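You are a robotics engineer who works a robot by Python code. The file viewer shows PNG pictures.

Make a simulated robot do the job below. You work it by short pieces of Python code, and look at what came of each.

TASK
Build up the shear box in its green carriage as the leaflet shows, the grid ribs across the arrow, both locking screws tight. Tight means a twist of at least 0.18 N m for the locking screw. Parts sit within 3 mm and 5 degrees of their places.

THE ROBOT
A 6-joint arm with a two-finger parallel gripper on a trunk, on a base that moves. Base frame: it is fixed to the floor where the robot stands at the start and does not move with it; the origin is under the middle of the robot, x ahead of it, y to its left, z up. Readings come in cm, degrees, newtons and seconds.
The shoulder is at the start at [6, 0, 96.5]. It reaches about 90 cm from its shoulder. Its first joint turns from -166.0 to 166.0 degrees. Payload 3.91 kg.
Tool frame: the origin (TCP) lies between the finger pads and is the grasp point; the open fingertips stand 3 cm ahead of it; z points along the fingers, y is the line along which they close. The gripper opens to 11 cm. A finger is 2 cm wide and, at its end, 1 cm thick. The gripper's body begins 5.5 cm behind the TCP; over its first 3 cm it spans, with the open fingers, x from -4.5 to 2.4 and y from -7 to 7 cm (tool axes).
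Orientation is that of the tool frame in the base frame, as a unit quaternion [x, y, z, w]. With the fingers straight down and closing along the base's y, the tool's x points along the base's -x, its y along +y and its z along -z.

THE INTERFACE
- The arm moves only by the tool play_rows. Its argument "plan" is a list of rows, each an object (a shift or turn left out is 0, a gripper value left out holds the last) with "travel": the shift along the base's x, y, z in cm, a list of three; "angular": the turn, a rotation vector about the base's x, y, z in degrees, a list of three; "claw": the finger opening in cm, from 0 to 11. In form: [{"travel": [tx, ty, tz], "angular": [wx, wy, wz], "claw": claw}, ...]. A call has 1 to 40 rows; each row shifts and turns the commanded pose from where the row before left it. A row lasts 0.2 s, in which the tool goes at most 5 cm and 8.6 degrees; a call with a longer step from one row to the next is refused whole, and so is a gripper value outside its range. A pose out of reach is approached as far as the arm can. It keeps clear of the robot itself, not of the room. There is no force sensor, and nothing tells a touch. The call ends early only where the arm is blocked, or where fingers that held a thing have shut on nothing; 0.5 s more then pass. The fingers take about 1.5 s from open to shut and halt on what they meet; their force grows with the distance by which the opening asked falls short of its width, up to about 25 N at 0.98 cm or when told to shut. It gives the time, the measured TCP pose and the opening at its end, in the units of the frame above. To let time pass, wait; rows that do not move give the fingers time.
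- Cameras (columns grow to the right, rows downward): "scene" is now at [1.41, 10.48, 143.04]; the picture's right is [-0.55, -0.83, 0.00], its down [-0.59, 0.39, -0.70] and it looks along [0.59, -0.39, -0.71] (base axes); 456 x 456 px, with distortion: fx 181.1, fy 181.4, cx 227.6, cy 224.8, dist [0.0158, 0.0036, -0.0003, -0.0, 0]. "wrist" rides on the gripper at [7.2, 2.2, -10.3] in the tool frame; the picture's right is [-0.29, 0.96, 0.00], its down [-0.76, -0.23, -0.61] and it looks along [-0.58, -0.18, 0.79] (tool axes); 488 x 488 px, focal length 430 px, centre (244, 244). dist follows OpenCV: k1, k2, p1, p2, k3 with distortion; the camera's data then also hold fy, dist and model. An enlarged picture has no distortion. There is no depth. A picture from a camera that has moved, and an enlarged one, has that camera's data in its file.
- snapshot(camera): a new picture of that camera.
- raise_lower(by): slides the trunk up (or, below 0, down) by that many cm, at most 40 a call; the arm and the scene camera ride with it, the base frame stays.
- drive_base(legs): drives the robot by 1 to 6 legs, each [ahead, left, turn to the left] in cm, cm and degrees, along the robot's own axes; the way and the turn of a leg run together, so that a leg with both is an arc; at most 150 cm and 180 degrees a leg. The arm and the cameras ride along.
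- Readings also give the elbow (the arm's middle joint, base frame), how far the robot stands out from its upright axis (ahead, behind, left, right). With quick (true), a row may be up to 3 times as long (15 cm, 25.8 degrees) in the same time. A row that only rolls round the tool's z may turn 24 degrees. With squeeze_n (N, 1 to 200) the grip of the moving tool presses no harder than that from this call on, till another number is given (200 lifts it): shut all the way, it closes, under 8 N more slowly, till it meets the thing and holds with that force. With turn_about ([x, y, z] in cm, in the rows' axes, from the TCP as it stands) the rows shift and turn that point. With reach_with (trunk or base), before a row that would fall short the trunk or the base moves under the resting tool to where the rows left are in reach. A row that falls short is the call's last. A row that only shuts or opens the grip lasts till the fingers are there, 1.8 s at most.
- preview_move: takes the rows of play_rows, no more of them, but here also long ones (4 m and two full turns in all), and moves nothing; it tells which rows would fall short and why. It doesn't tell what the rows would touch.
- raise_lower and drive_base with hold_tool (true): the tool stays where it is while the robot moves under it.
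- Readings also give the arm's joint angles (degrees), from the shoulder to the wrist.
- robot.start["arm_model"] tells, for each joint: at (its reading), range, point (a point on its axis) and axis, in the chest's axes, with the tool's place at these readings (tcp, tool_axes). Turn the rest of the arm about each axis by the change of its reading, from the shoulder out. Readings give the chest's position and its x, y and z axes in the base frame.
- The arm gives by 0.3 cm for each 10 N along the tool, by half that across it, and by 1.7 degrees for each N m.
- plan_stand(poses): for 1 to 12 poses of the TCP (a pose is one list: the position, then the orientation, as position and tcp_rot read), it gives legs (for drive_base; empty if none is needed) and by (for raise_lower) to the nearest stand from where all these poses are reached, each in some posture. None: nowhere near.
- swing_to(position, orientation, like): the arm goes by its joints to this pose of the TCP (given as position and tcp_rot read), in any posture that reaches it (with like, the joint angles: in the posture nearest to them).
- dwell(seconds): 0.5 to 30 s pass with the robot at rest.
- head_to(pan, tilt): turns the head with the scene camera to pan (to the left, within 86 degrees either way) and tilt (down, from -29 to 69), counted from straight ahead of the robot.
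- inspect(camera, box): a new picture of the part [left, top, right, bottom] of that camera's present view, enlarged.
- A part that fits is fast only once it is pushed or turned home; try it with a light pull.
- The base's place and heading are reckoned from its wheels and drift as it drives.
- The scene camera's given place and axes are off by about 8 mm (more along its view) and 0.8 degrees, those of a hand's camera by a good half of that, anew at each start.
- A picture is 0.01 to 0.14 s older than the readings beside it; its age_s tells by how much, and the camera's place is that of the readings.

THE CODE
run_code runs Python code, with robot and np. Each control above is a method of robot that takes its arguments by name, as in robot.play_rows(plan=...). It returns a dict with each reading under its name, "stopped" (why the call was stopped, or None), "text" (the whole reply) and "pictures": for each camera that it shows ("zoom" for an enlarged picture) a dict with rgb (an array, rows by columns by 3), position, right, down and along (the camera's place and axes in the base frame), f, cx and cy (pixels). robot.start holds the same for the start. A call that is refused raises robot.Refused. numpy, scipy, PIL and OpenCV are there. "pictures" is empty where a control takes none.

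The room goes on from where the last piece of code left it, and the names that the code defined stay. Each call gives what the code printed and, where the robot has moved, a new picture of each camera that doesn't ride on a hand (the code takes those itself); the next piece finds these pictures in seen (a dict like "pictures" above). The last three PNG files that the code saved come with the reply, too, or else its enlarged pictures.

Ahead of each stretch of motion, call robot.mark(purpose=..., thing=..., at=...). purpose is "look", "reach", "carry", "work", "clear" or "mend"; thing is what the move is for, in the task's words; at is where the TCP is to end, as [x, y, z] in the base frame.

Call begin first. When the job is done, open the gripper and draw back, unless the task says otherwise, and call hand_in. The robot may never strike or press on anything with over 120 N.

Request:
begin()

```text
The code runs in /workdir/runs/start0.
t: 0.0
position: [39.27, 6.71, 110.26]
tcp_rot: [0.0, 1.0, 0.0, 0.0]
width: 10.98
joint angles: [-11.1, 5.0, 0.0, 83.9, 0.0, 91.0, 11.1]
elbow: [6.41, 0.19, 133.1]
trunk travel left (down, up): [-40.5, 18.5]
robot x, y, heading: [-0.04, 0.11, -0.1]
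stands out: [43.8, 29.6, 29.6, 29.6]
chest position: [0.14, 0.07, 96.56]
chest axes: [[1.0, 0.0, -0.0002], [0.0, 1.0, -0.0005], [0.0002, 0.0005, 1.0]]
head pan, tilt: [-33.5, 45.4]
at 0 s; pictures: scene
```

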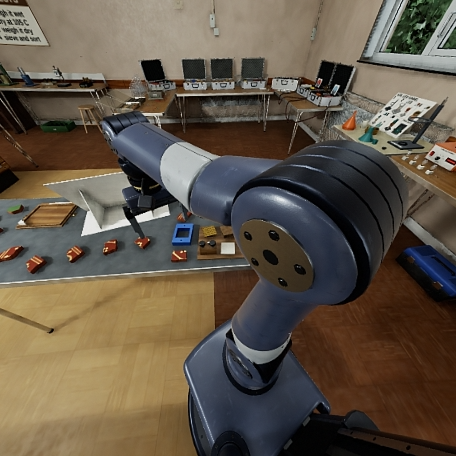

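```python
import numpy as np, cv2, json
from PIL import Image
print({k:v for k,v in robot.start.items() if k not in('pictures',)})
def save(p,name,scale=1):
    im=Image.fromarray(np.asarray(p['rgb']).astype(np.uint8))
    if scale!=1: im=im.resize((int(im.width*scale),int(im.height*scale)),Image.LANCZOS)
    im.save(name)
def meta(p): return {k:v for k,v in p.items() if k!='rgb'}
r=robot.snapshot(camera='wrist'); w0=r['pictures']['wrist']; print(meta(w0)); save(w0,'w0.png',2)
r=robot.inspect(camera='scene',box=[130,180,260,310]); z0=r['pictures']['zoom']; print(meta(z0),z0['rgb'].shape); save(z0,'z0.png',2)
r=robot.inspect(camera='scene',box=[0,140,180,320]); z1=r['pictures']['zoom']; save(z1,'z1.png',2)
```

```text
{'stopped': None, 'text': 't: 0.0\nposition: [39.27, 6.71, 110.26]\ntcp_rot: [0.0, 1.0, 0.0, 0.0]\nwidth: 10.98\njoint angles: [-11.1, 5.0, 0.0, 83.9, 0.0, 91.0, 11.1]\nelbow: [6.41, 0.19, 133.1]\ntrunk travel left (down, up): [-40.5, 18.5]\nrobot x, y, heading: [-0.04, 0.11, -0.1]\nstands out: [43.8, 29.6, 29.6, 29.6]\nchest position: [0.14, 0.07, 96.56]\nchest axes: [[1.0, 0.0, -0.0002], [0.0, 1.0, -0.0005], [0.0002, 0.0005, 1.0]]\nhead pan, tilt: [-33.5, 45.4]', 't': 0.0, 'position': [39.27, 6.71, 110.26], 'tcp_rot': [0.0, 1.0, 0.0, 0.0], 'width': 10.98, 'joint angles': [-11.1, 5.0, 0.0, 83.9, 0.0, 91.0, 11.1], 'elbow': [6.41, 0.19, 133.1], 'trunk travel left (down, up)': [-40.5, 18.5], 'robot x, y, heading': [-0.04, 0.11, -0.1], 'stands out': [43.8, 29.6, 29.6, 29.6], 'chest position': [0.14, 0.07, 96.56], 'chest axes': [[1.0, 0.0, -0.0002], [0.0, 1.0, -0.0005], [0.0002, 0.0005, 1.0]], 'head pan, tilt': [-33.5, 45.4], 'arm_model': {'at': [-11.07, 5.04, 0.0, 83.94, 0.0, 91.03, 11.07], 'range': [[-164.0, 164.0], [-84.0, 118.0], [0.0, 0.0], [2.0, 152.0], [-164.0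, 164.0], [-115.0, 115.0], [-172.0, 172.0]], 'point': [[5.98, -0.04, -16.55], [5.98, -0.05, 0.02], [6.92, 0.13, 10.9], [6.17, -0.03, 36.54], [16.77, 2.04, 33.74], [39.19, 6.43, 34.15], [39.2, 6.43, 27.15]], 'axis': [[0.0002, 0.0005, -1.0], [-0.192, 0.9814, 0.0005], [0.0, 0.0, 0.0], [-0.192, 0.9814, 0.0005], [0.9812, 0.192, 0.0182], [-0.192, 0.9814, 0.0005], [0.0002, 0.0005, -1.0]], 'slides': [False, False, False, False, False, False, False], 'tcp': [39.2, 6.44, 13.65], 'tool_axes': [[-1.0, 0.0, -0.0002], [0.0, 1.0, 0.0005], [0.0002, 0.0005, -1.0]]}}
{'position': array([ 32.19,   8.66, 120.43]), 'right': array([ 0.2918,  0.9565, -0.0012]), 'down': array([ 0.7597, -0.231 ,  0.6078]), 'along': array([ 0.5811, -0.1783, -0.7941]), 'f': 430.0, 'cx': 244.0, 'cy': 244.0, 'age_s': 0.027}
{'position': array([  1.41,  10.48, 143.04]), 'right': array([-5.512e-01, -8.343e-01,  6.000e-04]), 'down': array([-0.5939,  0.3919, -0.7026]), 'along': array([ 0.586 , -0.3877, -0.7116]), 'f': 637.8, 'cx': 341.8, 'cy': 157.3, 'age_s': 0.025} (456, 456, 3)
at 0 s; pictures: w0.png, z0.png, z1.png
```

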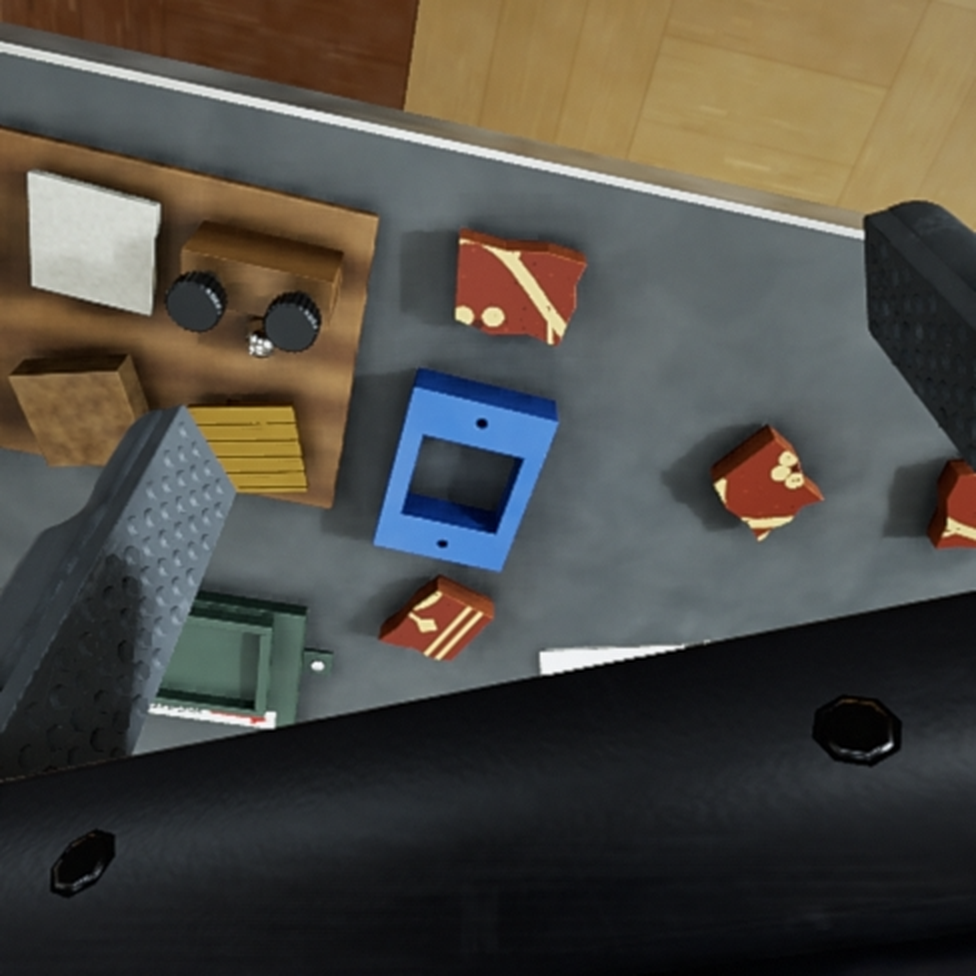

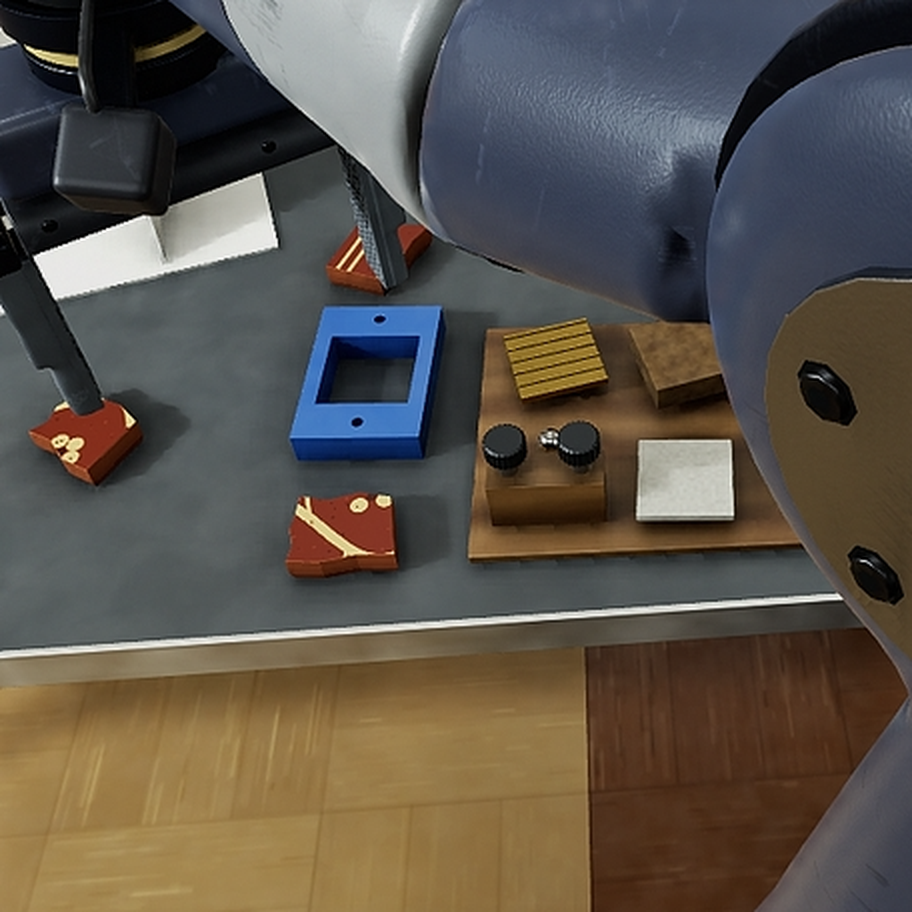

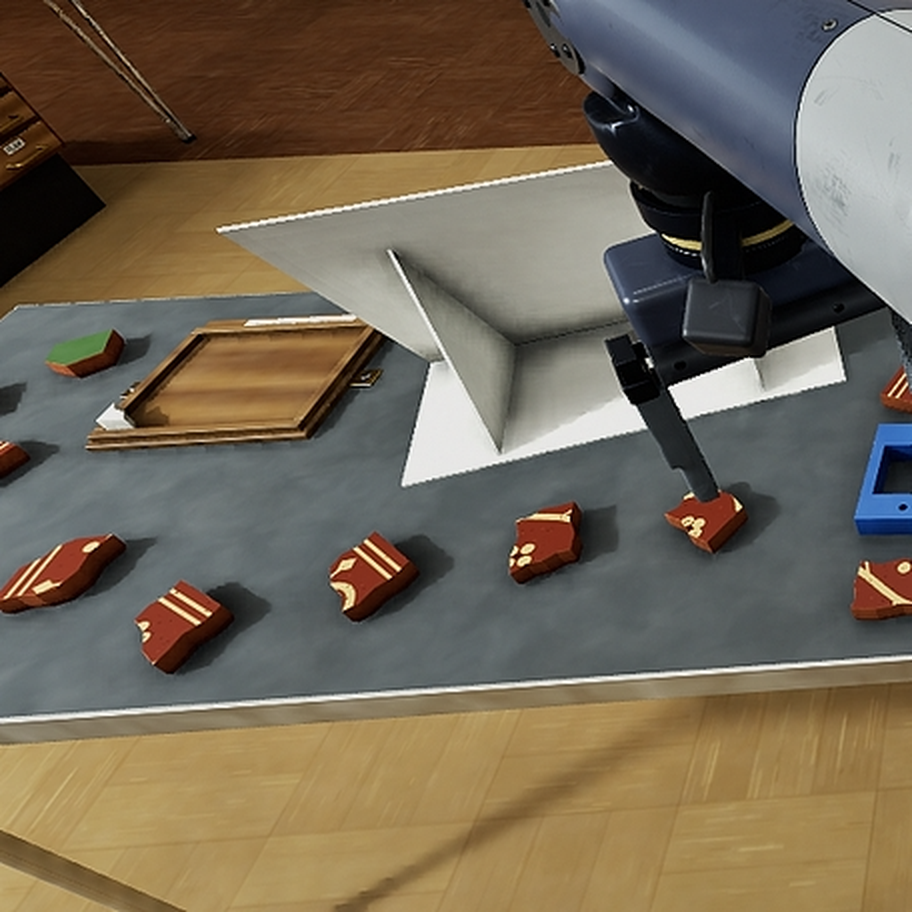

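```python
def ray(p,u,v):
    x=(u-p['cx'])/p['f']; y=(v-p['cy'])/p.get('fy',p['f'])
    if 'dist' in p and p['dist'] is not None:
        K=np.array([[p['f'],0,p['cx']],[0,p.get('fy',p['f']),p['cy']],[0,0,1.]])
        x,y=cv2.undistortPoints(np.array([[[u,v]]],float),K,np.array(p['dist'],float))[0,0]
    d=np.array(p['right'])*x+np.array(p['down'])*y+np.array(p['along'])
    return np.array(p['position'],float),d/np.linalg.norm(d)
def onz(p,u,v,z):
    o,d=ray(p,u,v); return o+d*(z-o[2])/d[2]
def tri(obs):
    A=np.zeros((3,3));b=np.zeros(3);R=[]
    for p,u,v in obs:
        o,d=ray(p,u,v);M=np.eye(3)-np.outer(d,d);A+=M;b+=M@o;R.append((o,M))
    X=np.linalg.solve(A,b); return X,[round(float(np.linalg.norm(M@(X-o))),2) for o,M in R]
def proj(p,X):
    d=np.array(X,float)-np.array(p['position']);z=d@np.array(p['along'])
    return np.array([p['cx']+p['f']*(d@np.array(p['right']))/z,p['cy']+p.get('fy',p['f'])*(d@np.array(p['down']))/z]).T
np.set_printoptions(precision=2,suppress=True)
for n,a,b in [('hole near',(482,423),(357,422)),('hole far',(442,544),(379,319)),('knobL',(292,323),(504,443)),('knobR',(195,302),(579,440)),('board corner',(378,215),(470,557)),('blue c',(557,421),(290,437)),('white',(28,175),(734,518))]:
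    print(n,tri([(w0,a[0]/2,a[1]/2),(z0,b[0]/2,b[1]/2)]))
print(meta(robot.start['pictures']['scene']))
save(robot.start['pictures']['scene'],'s0.png',2)
```

```text
hole near (array([59.6 , -0.89, 76.55]), [0.79, 0.79])
hole far (array([71.68, -7.46, 72.46]), [0.58, 0.58])
knobL (array([47.87, -6.75, 82.36]), [0.67, 0.67])
knobR (array([ 45.54, -10.72,  82.34]), [0.63, 0.63])
board corner (array([45.82, -2.35, 76.37]), [0.84, 0.84])
blue c (array([59.26,  3.66, 78.59]), [0.84, 0.84])
white (array([ 38.71, -17.71,  77.13]), [0.46, 0.46])
{'position': array([  1.41,  10.48, 143.04]), 'right': array([-0.55, -0.83,  0.  ]), 'down': array([-0.59,  0.39, -0.7 ]), 'along': array([ 0.59, -0.39, -0.71]), 'f': 181.1, 'cx': 227.6, 'cy': 224.8, 'fy': 181.4, 'dist': array([ 0.02,  0.  , -0.  , -0.  ,  0.  ]), 'model': 'radial', 'age_s': 0.025}
at 0 s; pictures: s0.png
```

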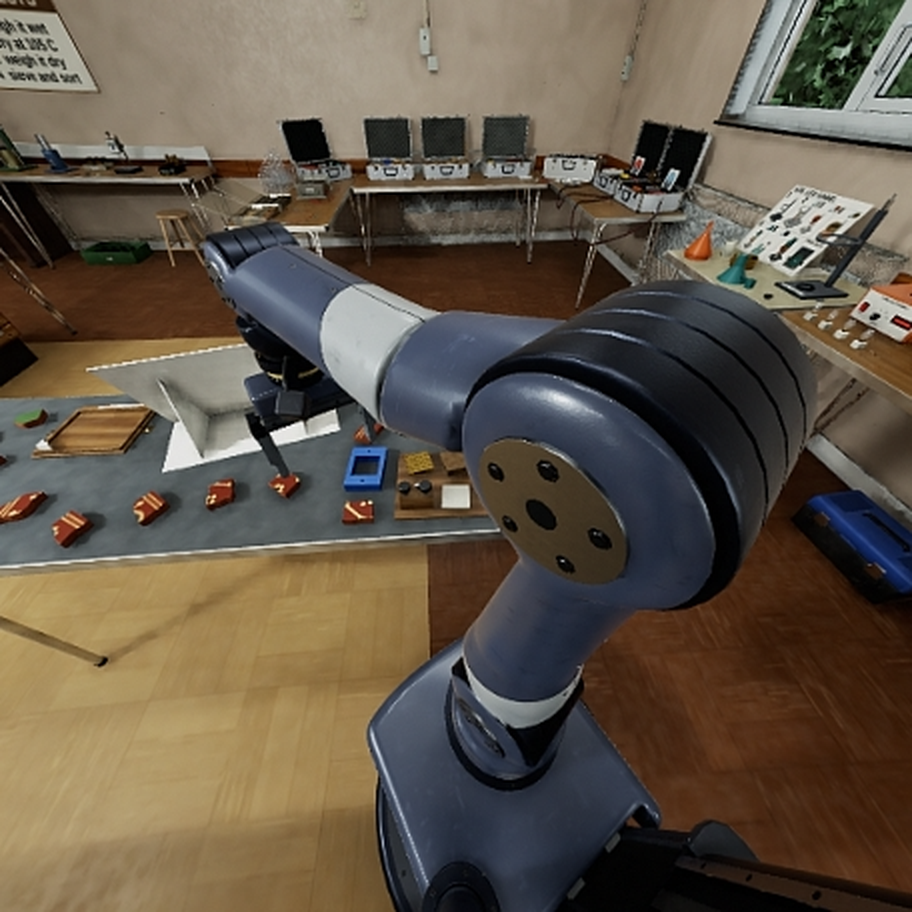

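```python
for n,a in [('edge1',(0,48)),('edge2',(860,235)),('board c',(378,215)),('board c2',(331,507)),('carr c',(306,608)),('carr tab',(318,664)),('carr',(200,660)),('stand',(540,651))]:
    print(n,onz(w0,a[0]/2,a[1]/2,75))
for n,a in [('edge1',(0,655)),('edge2',(835,597)),('board c',(470,559)),('c2',(487,330)),('stand',(278,247))]:
    print(n,onz(z0,a[0]/2,a[1]/2,75))
r=robot.inspect(camera='wrist',box=[60,280,180,400]); save(r['pictures']['zoom'],'a.png',2)
r=robot.inspect(camera='wrist',box=[0,60,200,260]); save(r['pictures']['zoom'],'b.png',2)
r=robot.inspect(camera='scene',box=[100,230,326,456]); save(r['pictures']['zoom'],'c.png',2)
```

```text
edge1 [ 33.29 -16.14  75.  ]
edge2 [54.77 22.82 75.  ]
board c [46.12 -1.8  75.  ]
board c2 [ 63.89 -12.18  75.  ]
carr c [ 72.26 -17.8   75.  ]
carr tab [ 78.26 -19.48  75.  ]
carr [ 75.13 -28.16  75.  ]
stand [81.89 -2.33 75.  ]
edge1 [56.1  22.89 75.  ]
edge2 [ 31.94 -20.91  75.  ]
board c [46.79 -3.42 75.  ]
c2 [ 64.12 -13.55  75.  ]
stand [81.37 -3.96 75.  ]
at 0 s; pictures: a.png, b.png, c.png
```

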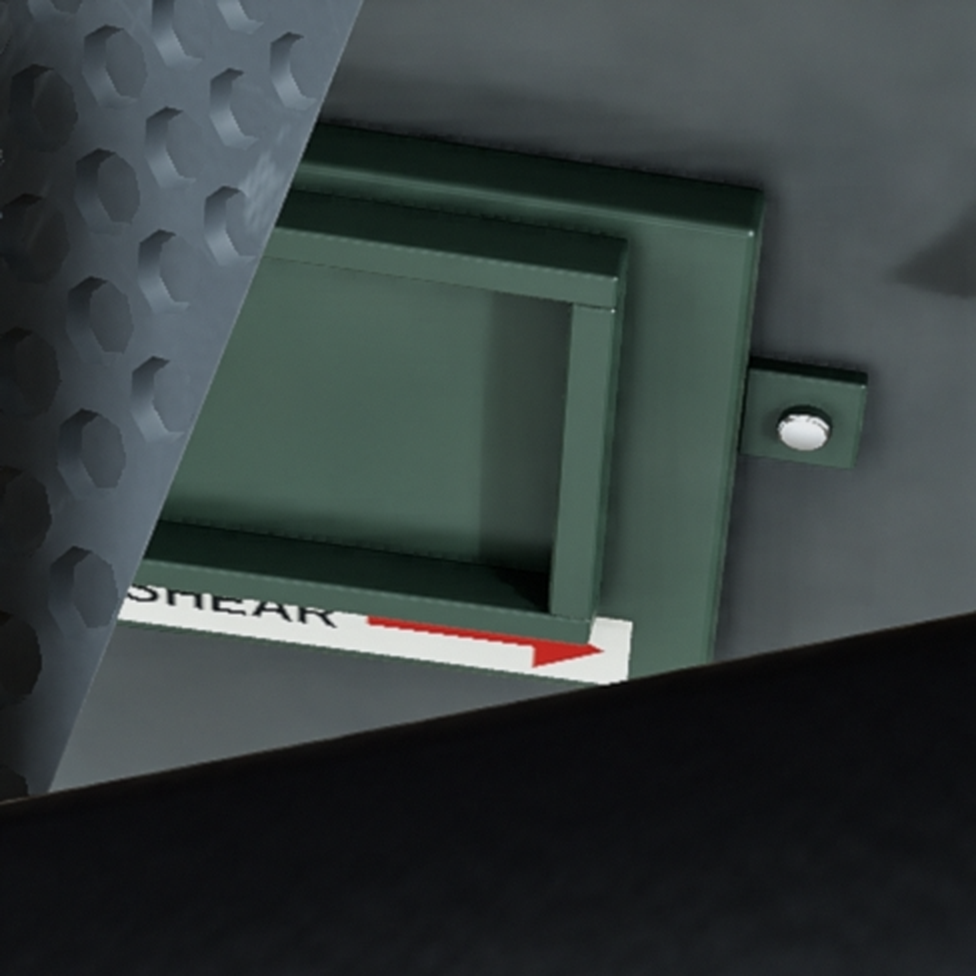

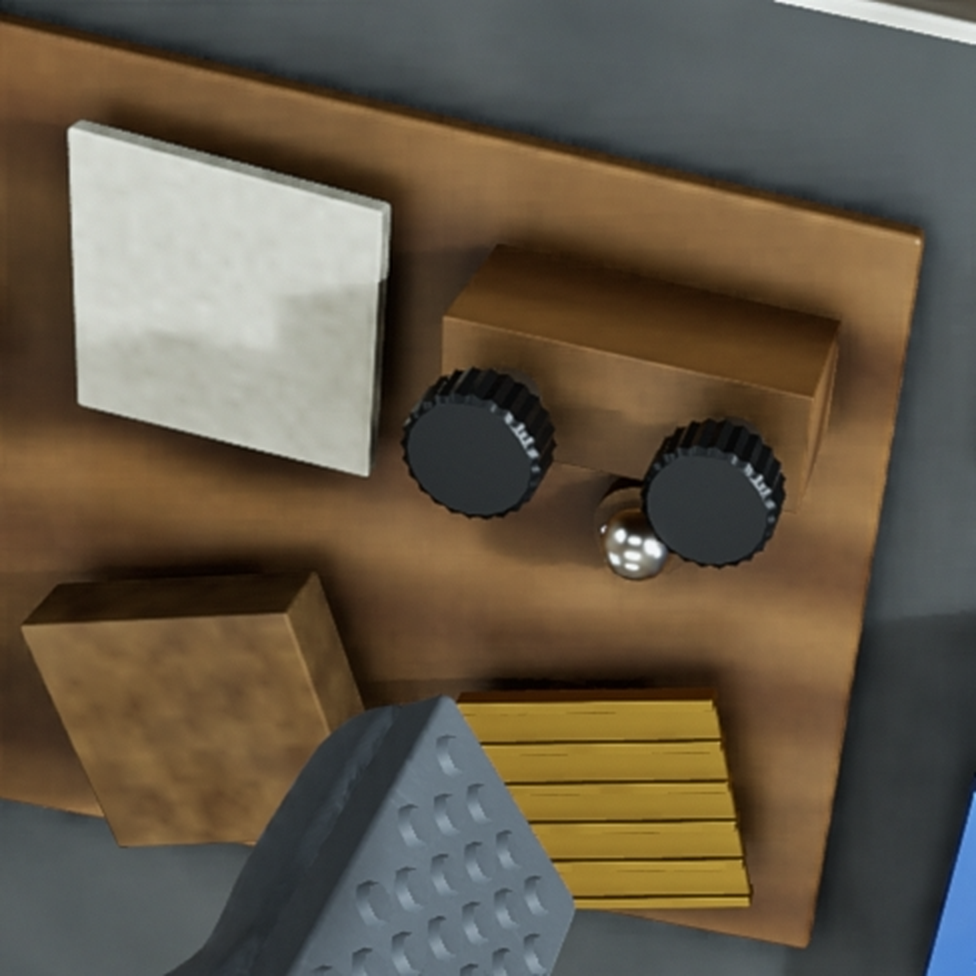

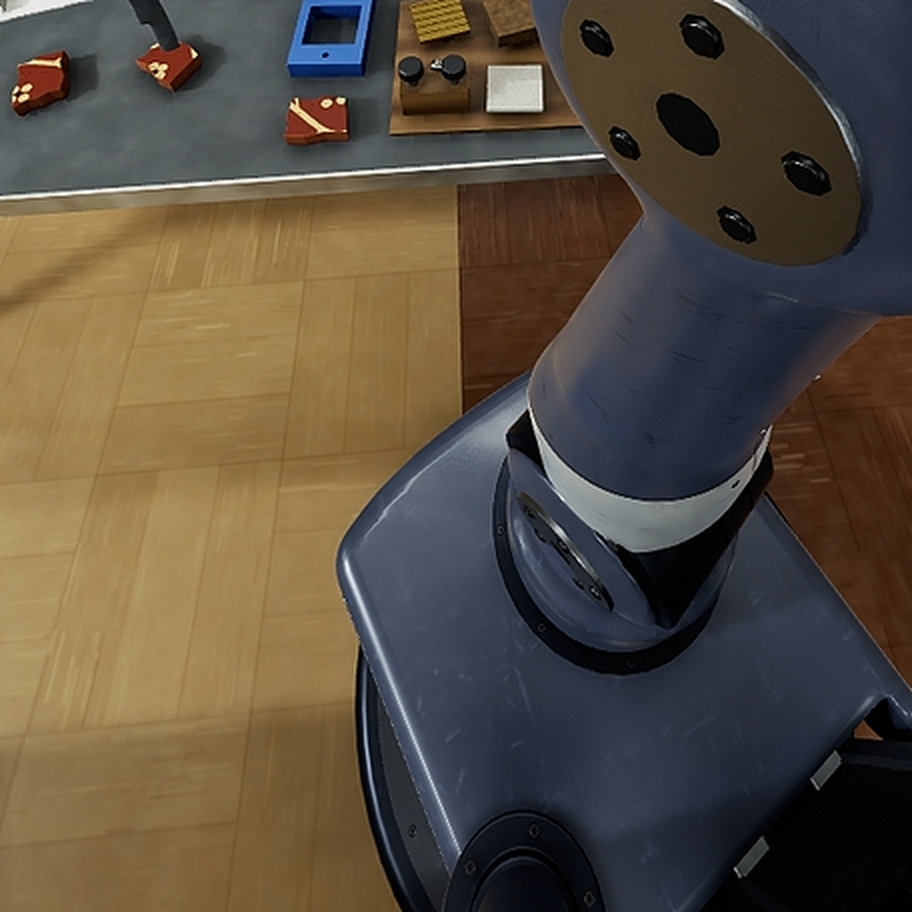

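```python
s0=robot.start['pictures']['scene']
th=np.radians(-28.9); N=np.array([np.cos(th),np.sin(th),0]); T=np.array([-np.sin(th),np.cos(th),0])
def nt(X): return np.array([X@N,X@T,X[2]])
for n,a in [('far corner',(15,306)),('far edge',(315,294)),('stand base c1',(402,486)),('stand c2',(845,380)),('stand c3',(430,365)),('frame',(87,447))]:
    X=onz(z1,a[0]/2,a[1]/2,75);print(n,X,nt(X))
for n,a,z in [('edge vis end',(500,533),75),('leg foot',(104,662),0),('floor R',(640,620),0),('floor R',(740,570),0),('floor R',(740,570),75),('floor R',(800,470),75),('toolbox',(795,520),0),('toolbox',(880,605),0),('side table',(665,252),75),('side table',(912,420),75),('far bench leg',(368,263),0),('leg',(577,308),0)]:
    X=onz(s0,a[0]/2,a[1]/2,z);print(n,X,nt(X))
r=robot.inspect(camera='scene',box=[30,150,180,250]); save(r['pictures']['zoom'],'a.png',2)
r=robot.inspect(camera='scene',box=[320,70,456,206]); save(r['pictures']['zoom'],'b.png',2)
r=robot.inspect(camera='scene',box=[170,195,246,240]); save(r['pictures']['zoom'],'c.png',2)
```

```text
far corner [148.41  73.78  75.  ] [ 94.27 136.32  75.  ]
far edge [131.53  43.92  75.  ] [ 93.92 102.02  75.  ]
stand base c1 [90.58 37.72 75.  ] [61.07 76.79 75.  ]
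stand c2 [81.48 -3.93 75.  ] [73.23 35.94 75.  ]
stand c3 [109.22  33.63  75.  ] [79.36 82.23 75.  ]
frame [114.17  63.94  75.  ] [ 69.05 111.16  75.  ]
edge vis end [ 31.15 -20.76  75.  ] [37.3  -3.12 75.  ]
leg foot [100.04  90.88   0.  ] [ 43.66 127.91   0.  ]
floor R [  5.57 -75.9    0.  ] [ 41.56 -63.76   0.  ]
floor R [  -4.16 -127.31    0.  ] [  57.89 -113.46    0.  ]
floor R [ -1.24 -55.06  75.  ] [ 25.53 -48.8   75.  ]
floor R [  4.75 -93.58  75.  ] [ 49.39 -79.63  75.  ]
toolbox [  -4.7  -172.71    0.  ] [  79.36 -153.47    0.  ]
toolbox [ -39.69 -156.92    0.  ] [  41.08 -156.56    0.  ]
side table [ 121.95 -209.43   75.  ] [ 207.98 -124.41   75.  ]
side table [  -2.85 -138.78   75.  ] [  64.58 -122.87   75.  ]
far bench leg [ 415.98 -147.12    0.  ] [435.28  72.24   0.  ]
leg [ 207.63 -256.74    0.  ] [ 305.85 -124.42    0.  ]
at 0 s; pictures: a.png, b.png, c.png
```

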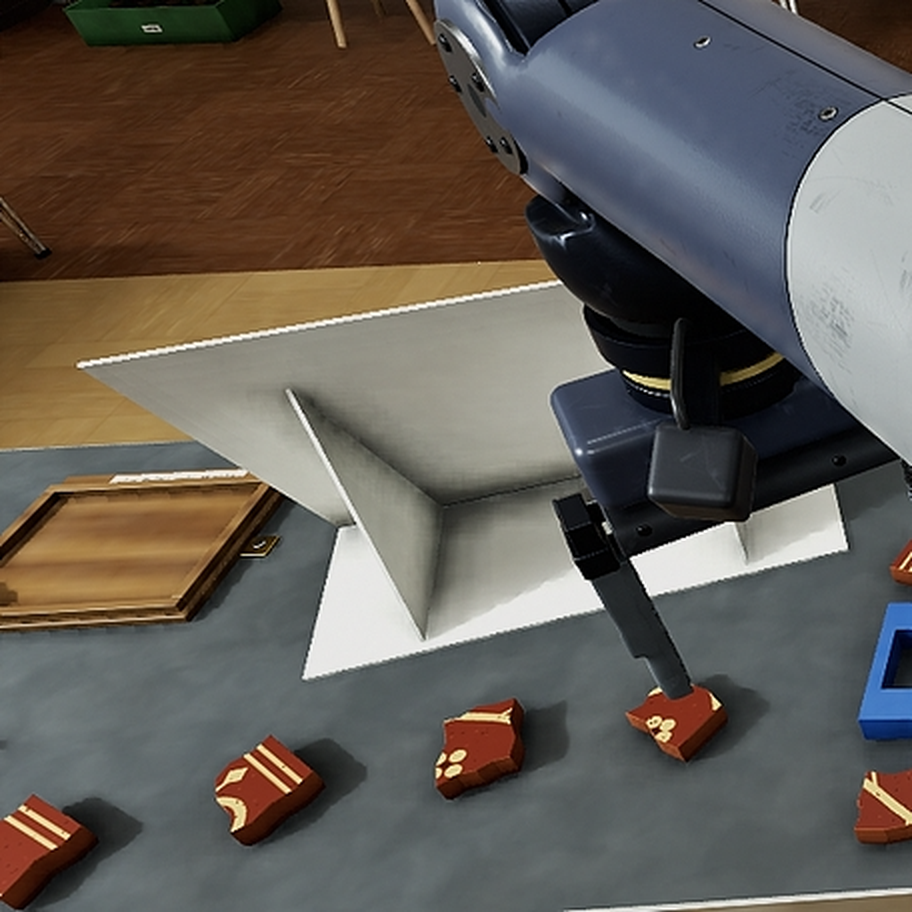

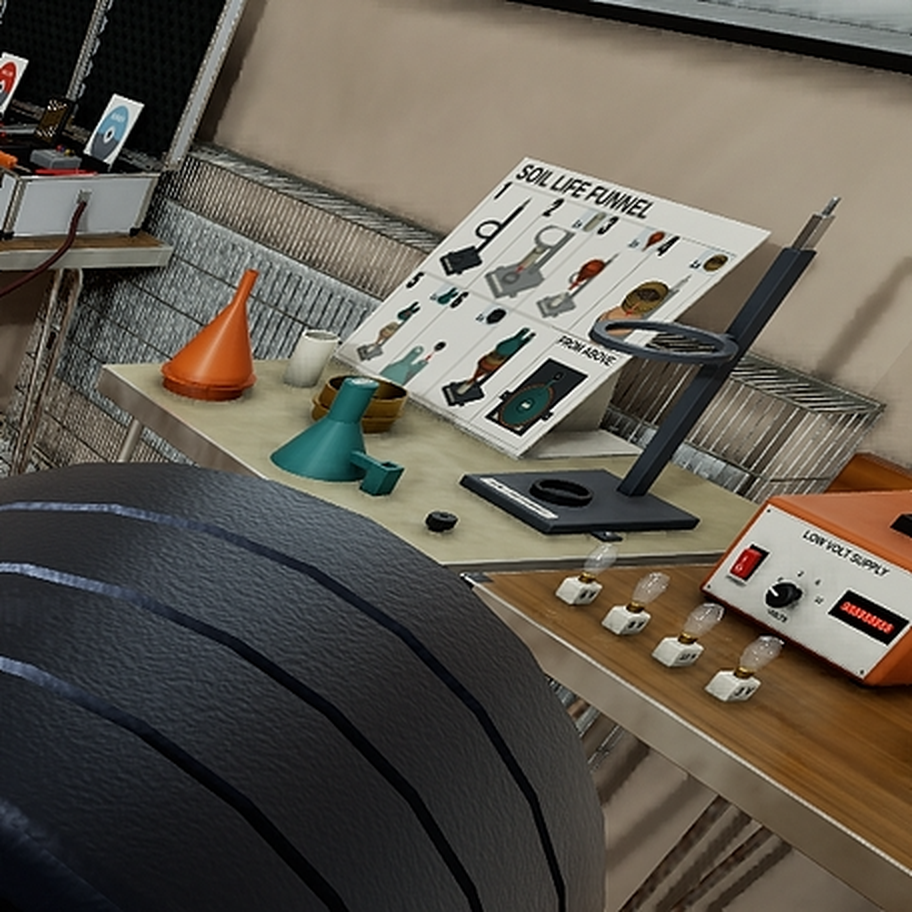

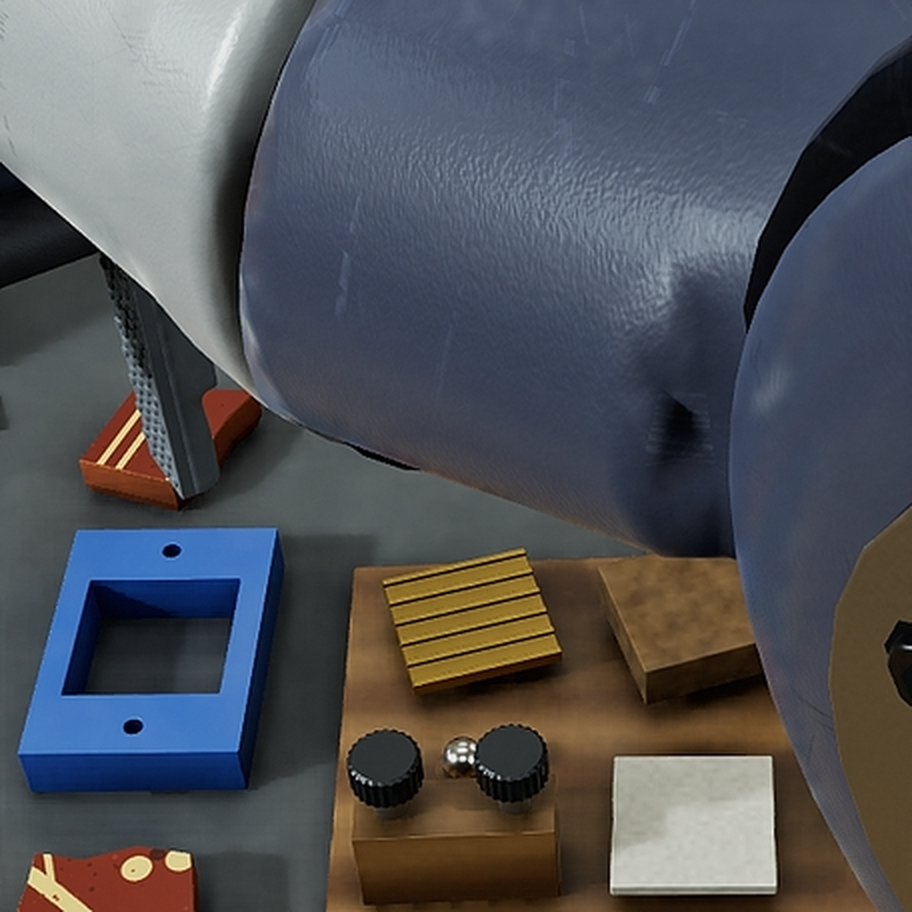

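```python
from scipy.spatial.transform import Rotation as Ro, Slerp
R0=Ro.from_quat([0,1,0,0])
def P(n,t,z): return N*n+T*t+np.array([0,0,z])
def ori(yaw,tilt=0,tilt_az=None):
    # tool down, yawed; tilt swings the fingers toward azimuth tilt_az
    if tilt_az is None: tilt_az=yaw
    a=np.radians(tilt_az); ax=np.array([np.sin(a),-np.cos(a),0])
    return Ro.from_rotvec(ax*np.radians(tilt))*Ro.from_euler('z',yaw,degrees=True)*R0
S={'last':robot.start}
def cur():
    r=S['last']; return np.array(r['position'],float),Ro.from_quat(r['tcp_rot'])
def show(r):
    print({k:r[k] for k in ('t','stopped','position','tcp_rot','width','joint angles','robot x, y, heading','chest position') if k in r})
def line_rows(p0,r0,p1,r1,claw=None,v=4.0,w=8.0,ease=True):
    d=np.array(p1,float)-p0; rv=(r1*r0.inv()).as_rotvec(degrees=True)
    n=max(1,int(np.ceil(max(np.linalg.norm(d)/v,np.linalg.norm(rv)/w))))
    wts=np.ones(n)
    if ease and n>=2: wts=np.r_[0.5,np.ones(n-1),0.5]
    wts=wts/wts.sum(); rows=[]
    for k in wts:
        row={'travel':[float(x) for x in d*k],'angular':[float(x) for x in rv*k]}
        if claw is not None: row['claw']=float(claw)
        rows.append(row)
    return rows
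def play(rows,**kw):
    r=robot.play_rows(plan=rows,**kw); S['last']=r; show(r); return r
def goto(p,rot,claw=None,v=4.0,w=8.0,**kw):
    p0,r0=cur(); return play(line_rows(p0,r0,p,rot,claw,v,w),**kw)
PIC={}
def snap(name,cam='wrist',box=None,sc=2,keep=True):
    r=robot.snapshot(camera=cam) if box is None else robot.inspect(camera=cam,box=[int(b) for b in box])
    p=dict(r['pictures'][cam if box is None else 'zoom']); p['cam']=cam
    src=r if 'position' in r else S['last']
    p['tcp']=np.array(src['position'],float); p['q']=np.array(src['tcp_rot'],float); p['width']=src['width']
    PIC[name]=p
    if keep: save(p,name+'.png',sc)
    return p
tgt=P(33,5,118); rot=ori(-50,25,-67)
p0,r0=cur(); rows=line_rows(p0,r0,tgt,rot)
print(robot.preview_move(plan=rows)['text'])
robot.mark(purpose='look',thing='leaflet and shear box parts',at=[float(x) for x in tgt])
r=play(rows); print(r['text']); print(tgt,rot.as_quat())
p=snap('w1'); print(meta(p))
```

```text
every row is in reach
{'t': 2.2, 'stopped': None, 'position': [31.31, -11.76, 117.89], 'tcp_rot': [0.414, 0.884, -0.146, 0.162], 'width': 10.98, 'joint angles': [9.8, -13.1, 0.0, 89.2, -20.9, 89.7, 37.8], 'robot x, y, heading': [-0.04, 0.11, -0.1], 'chest position': [0.11, 0.06, 96.56]}
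t: 2.2
position: [31.31, -11.76, 117.89]
tcp_rot: [0.414, 0.884, -0.146, 0.162]
width: 10.98
joint angles: [9.8, -13.1, 0.0, 89.2, -20.9, 89.7, 37.8]
elbow: [-5.01, 1.79, 131.32]
joints allow a turn about the tool's z of: [130.0, -210.0]
trunk travel left (down, up): [-40.5, 18.5]
robot x, y, heading: [-0.04, 0.11, -0.1]
stands out: [37.4, 29.6, 29.6, 29.6]
chest position: [0.11, 0.06, 96.56]
chest axes: [[1.0, 0.0, 0.0001], [0.0, 1.0, -0.0004], [-0.0001, 0.0004, 1.0]]
head pan, tilt: [-33.5, 45.4]
[ 31.31 -11.57 118.  ] [ 0.41  0.88 -0.14  0.16]
{'position': array([ 26.94,  -1.4 , 123.93]), 'right': array([0.92, 0.39, 0.  ]), 'down': array([ 0.18, -0.42,  0.89]), 'along': array([ 0.35, -0.82, -0.46]), 'f': 430.0, 'cx': 244.0, 'cy': 244.0, 'age_s': 0.021, 'cam': 'wrist', 'tcp': array([ 31.31, -11.76, 117.89]), 'q': array([ 0.41,  0.88, -0.15,  0.16]), 'width': 10.98}
at 2 s; pictures: scene, w1.png
```

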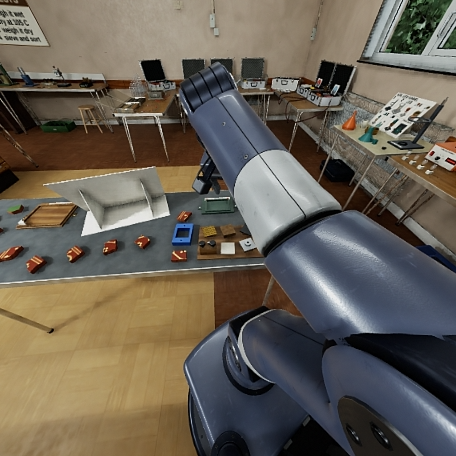

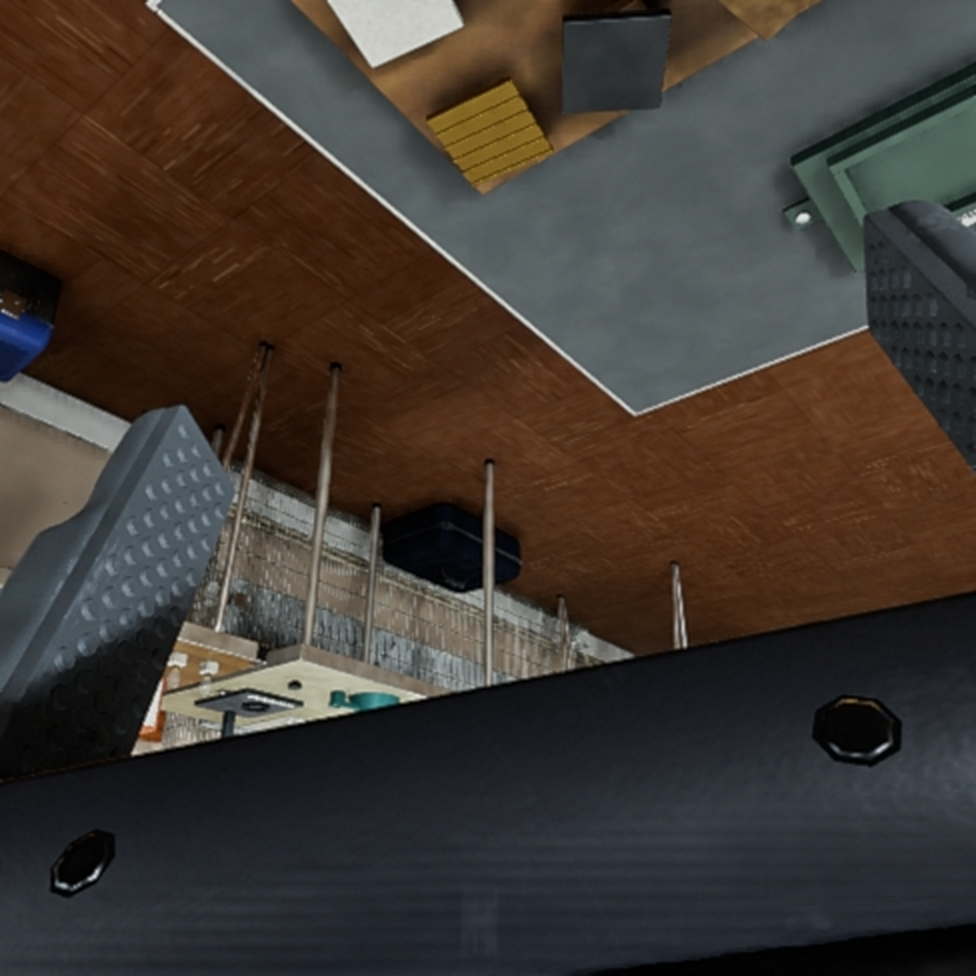

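```python
s1=dict(seen['scene'])
p=snap('z2','scene',[160,180,260,280])
p=snap('z3','scene',[35,135,185,285])
p=snap('z4','scene',[190,185,266,261])
w1=PIC['w1']
for n,a in [('near corner',(148,5)),('far corner',(636,414))]:
    print(n,nt(onz(w1,a[0]/2,a[1]/2,75)))
for n,a in [('leg',(266,346)),('leg',(336,367)),('leg',(489,462)),('leg',(675,565)),('toolbox',(62,280))]:
    print(n,nt(onz(w1,a[0]/2,a[1]/2,0)))
print('side table corner',nt(onz(w1,302/2,657/2,75)))
```

```text
near corner [ 37.2 -23.8  75. ]
far corner [ 95.06 -23.52  75.  ]
leg [ 122.54 -131.74   -0.  ]
leg [ 138.71 -125.     -0.  ]
leg [ 199.99 -125.04    0.  ]
leg [ 307.09 -119.09    0.  ]
toolbox [  80.64 -147.4     0.  ]
side table corner [ 133.48 -120.63   75.  ]
at 2 s; pictures: z2.png, z3.png, z4.png
```

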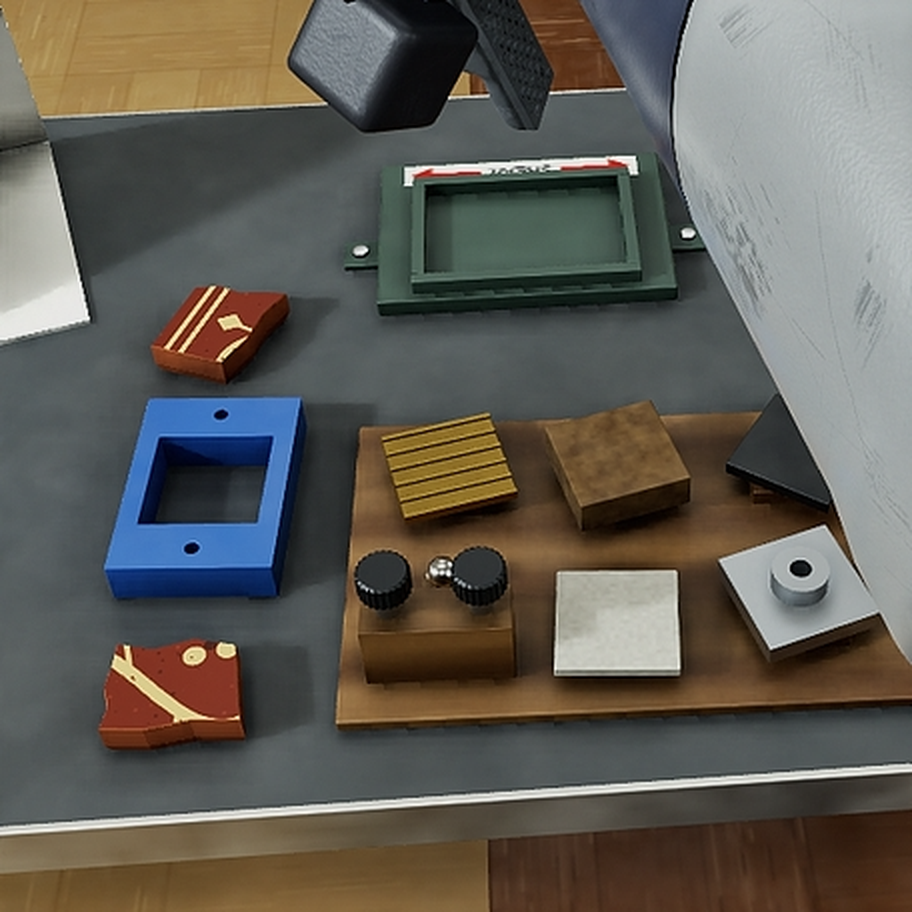

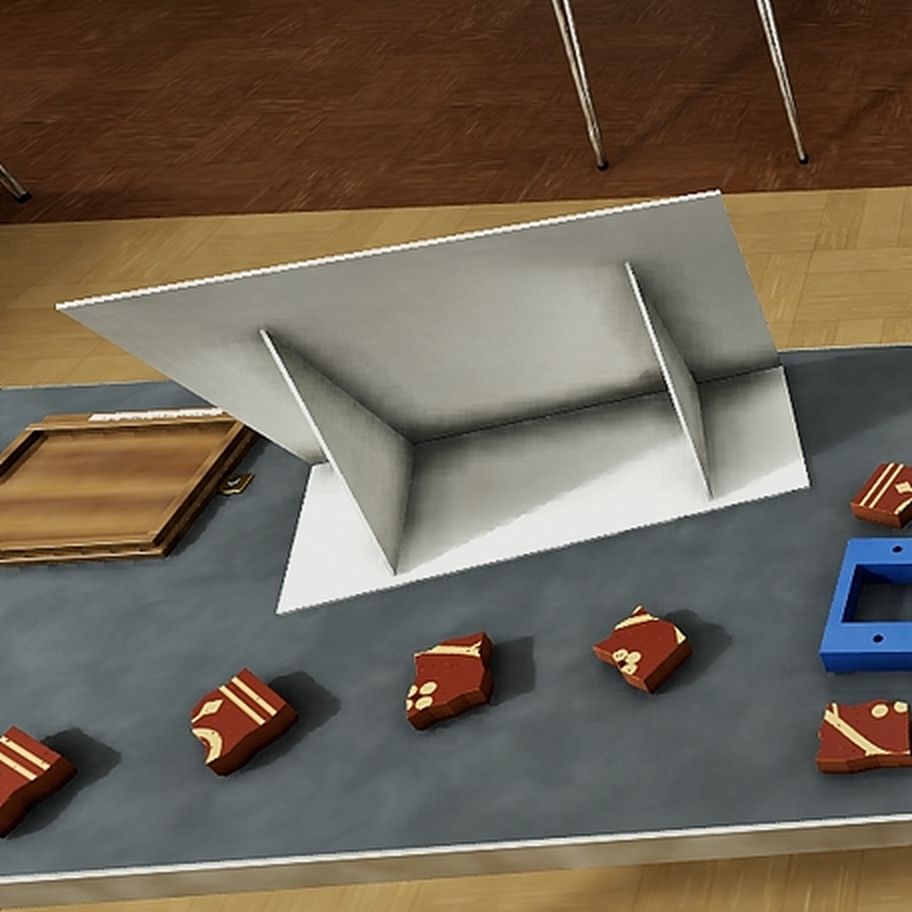

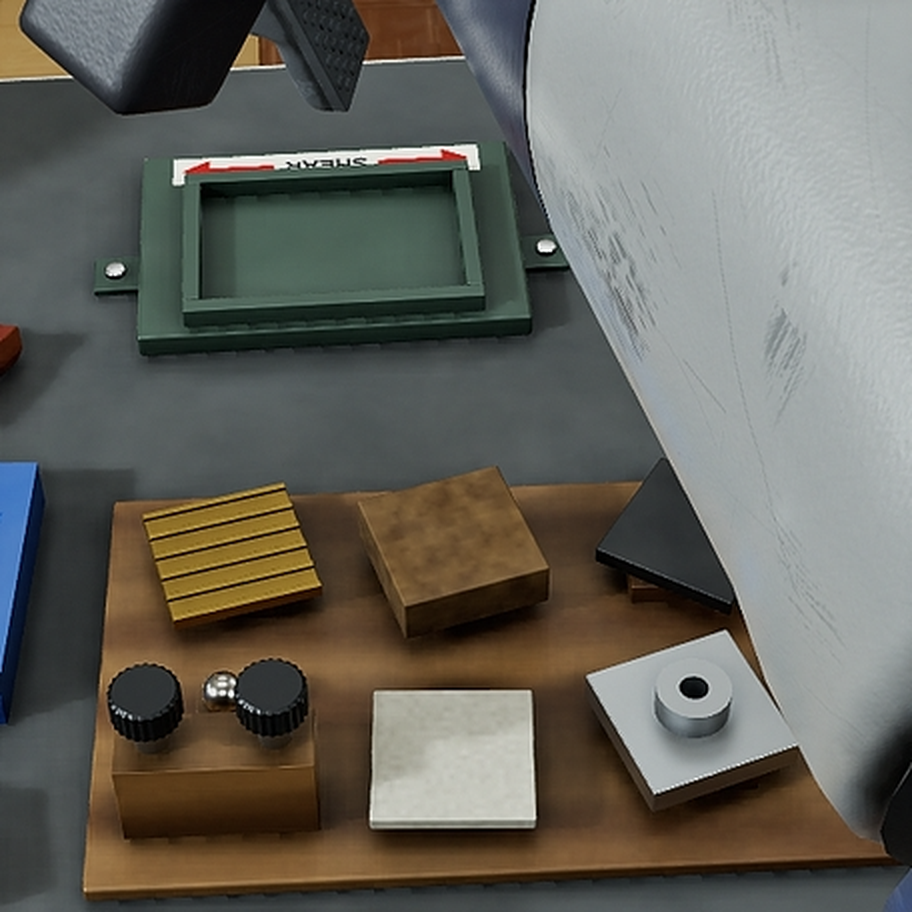

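```python
robot.mark(purpose='look',thing='shear box parts on the bench',at=[float(x) for x in cur()[0]])
r=robot.head_to(pan=25,tilt=30); S['last']=r; show(r)
p=snap('s2','scene')
p=snap('z5','scene',[150,160,310,320])
```

```text
{'t': 3.9, 'stopped': None, 'position': [31.31, -11.74, 117.89], 'tcp_rot': [0.413, 0.884, -0.145, 0.161], 'width': 10.98, 'joint angles': [9.7, -13.1, 0.0, 89.2, -20.9, 89.7, 37.8], 'robot x, y, heading': [-0.04, 0.11, -0.1], 'chest position': [0.11, 0.06, 96.56]}
at 4 s; pictures: scene, s2.png, z5.png
```

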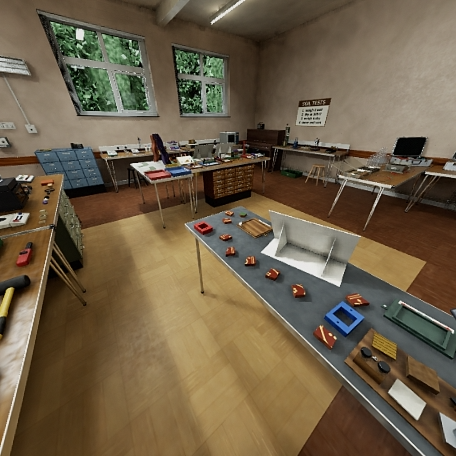

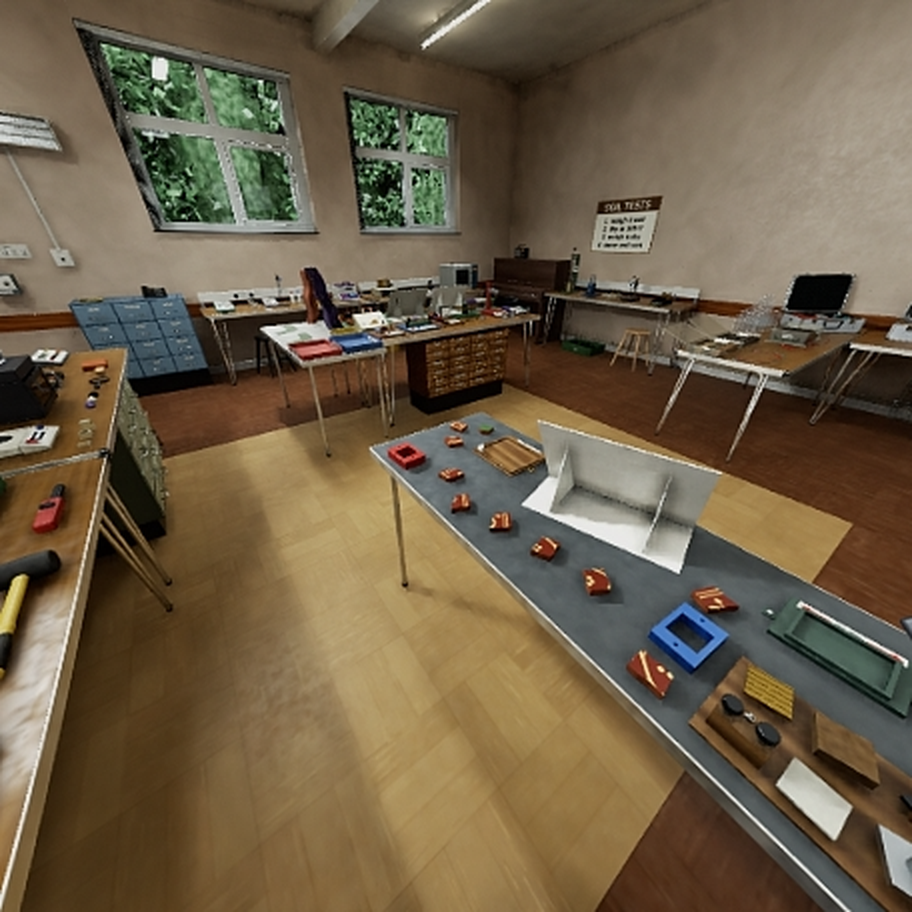

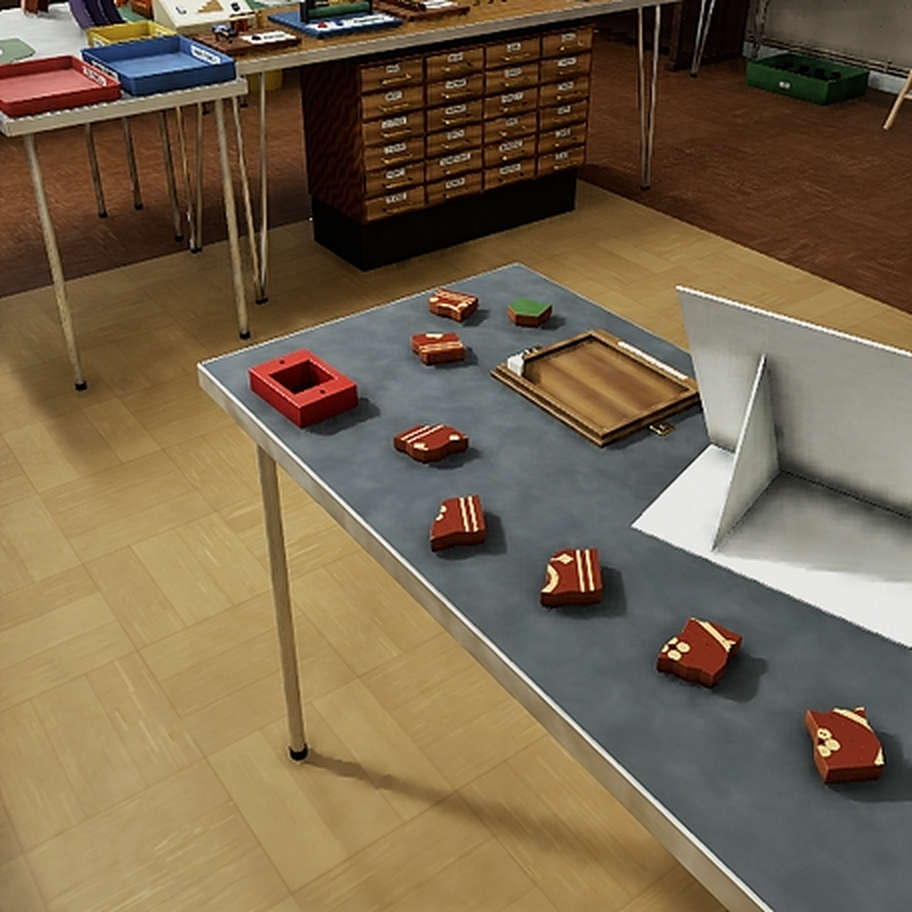

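```python
s2=PIC['s2']; z5=PIC['z5']; z3=PIC['z3']
for n,a,z in [('bench edge',(126,350),75),('bench edge',(108,455),75),('bench edge',(14,880),75),('leg',(170,609),0),('leg',(168,583),0),('cab',(166,536),0),('own leg',(405,585),0),('edge',(371,448),75),('edge',(850,900),75)]:
    print(n,nt(onz(s2,a[0]/2,a[1]/2,z)))
for a in [(249,368),(305,349),(356,383),(299,406)]: print('red',nt(onz(z5,a[0]/2,a[1]/2,78.5)))
X,e=tri([(z3,57/2,306/2),(z5,677/2,287/2)]);print(nt(X),e)
for a in [(277,613),(809,487),(781,366),(312,465)]: print('stand base',nt(onz(z3,a[0]/2,a[1]/2,75.3)))
for z in (98,100,102,104,106): 
    A=onz(z3,57/2,306/2,z);B=onz(z3,719/2,192/2,z);print(z,nt(A),nt(B),np.linalg.norm(A-B))
for a in [(370,722),(465,640),(660,815),(395,870)]: print('shelf',onz(s0,a[0]/2,a[1]/2,80))
p=snap('z6','scene',[165,190,241,266])
p=snap('z7','scene',[0,230,226,456])
p=snap('z8','scene',[305,280,381,356])
```

```text
bench edge [-41.88 373.07  75.  ]
bench edge [-41.94 190.59  75.  ]
bench edge [-42.55  63.03  75.  ]
leg [-47.35 181.99   0.  ]
leg [-47.57 199.95   0.  ]
cab [-47.3  239.87   0.  ]
own leg [ 44.48 130.31   0.  ]
edge [ 39.39 137.97  75.  ]
edge [39.64  0.85 75.  ]
red [ 41.77 127.76  78.5 ]
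red [ 50.2  127.96  78.5 ]
red [ 50.99 116.31  78.5 ]
red [ 42.42 115.72  78.5 ]
[68.82 81.79 99.83] [0.37, 0.37]
stand base [60.79 76.56 75.3 ]
stand base [72.74 35.78 75.3 ]
stand base [91.57 41.27 75.3 ]
stand base [79.43 82.04 75.3 ]
98 [71.14 84.29 98.  ] [84.66 39.8  98.  ] 46.493110283170395
100 [ 67.81  80.98 100.  ] [ 80.73  38.47 100.  ] 44.428584959761416
102 [ 64.48  77.67 102.  ] [ 76.79  37.14 102.  ] 42.36405963635242
104 [ 61.15  74.37 104.  ] [ 72.86  35.81 104.  ] 40.29953431294343
106 [ 57.82  71.06 106.  ] [ 68.93  34.47 106.  ] 38.23500898953444
shelf [15.35 15.48 80.  ]
shelf [16.65 -1.52 80.  ]
shelf [-12.15 -10.33  80.  ]
shelf [ 1.59 18.44 80.  ]
at 4 s; pictures: z6.png, z7.png, z8.png
```

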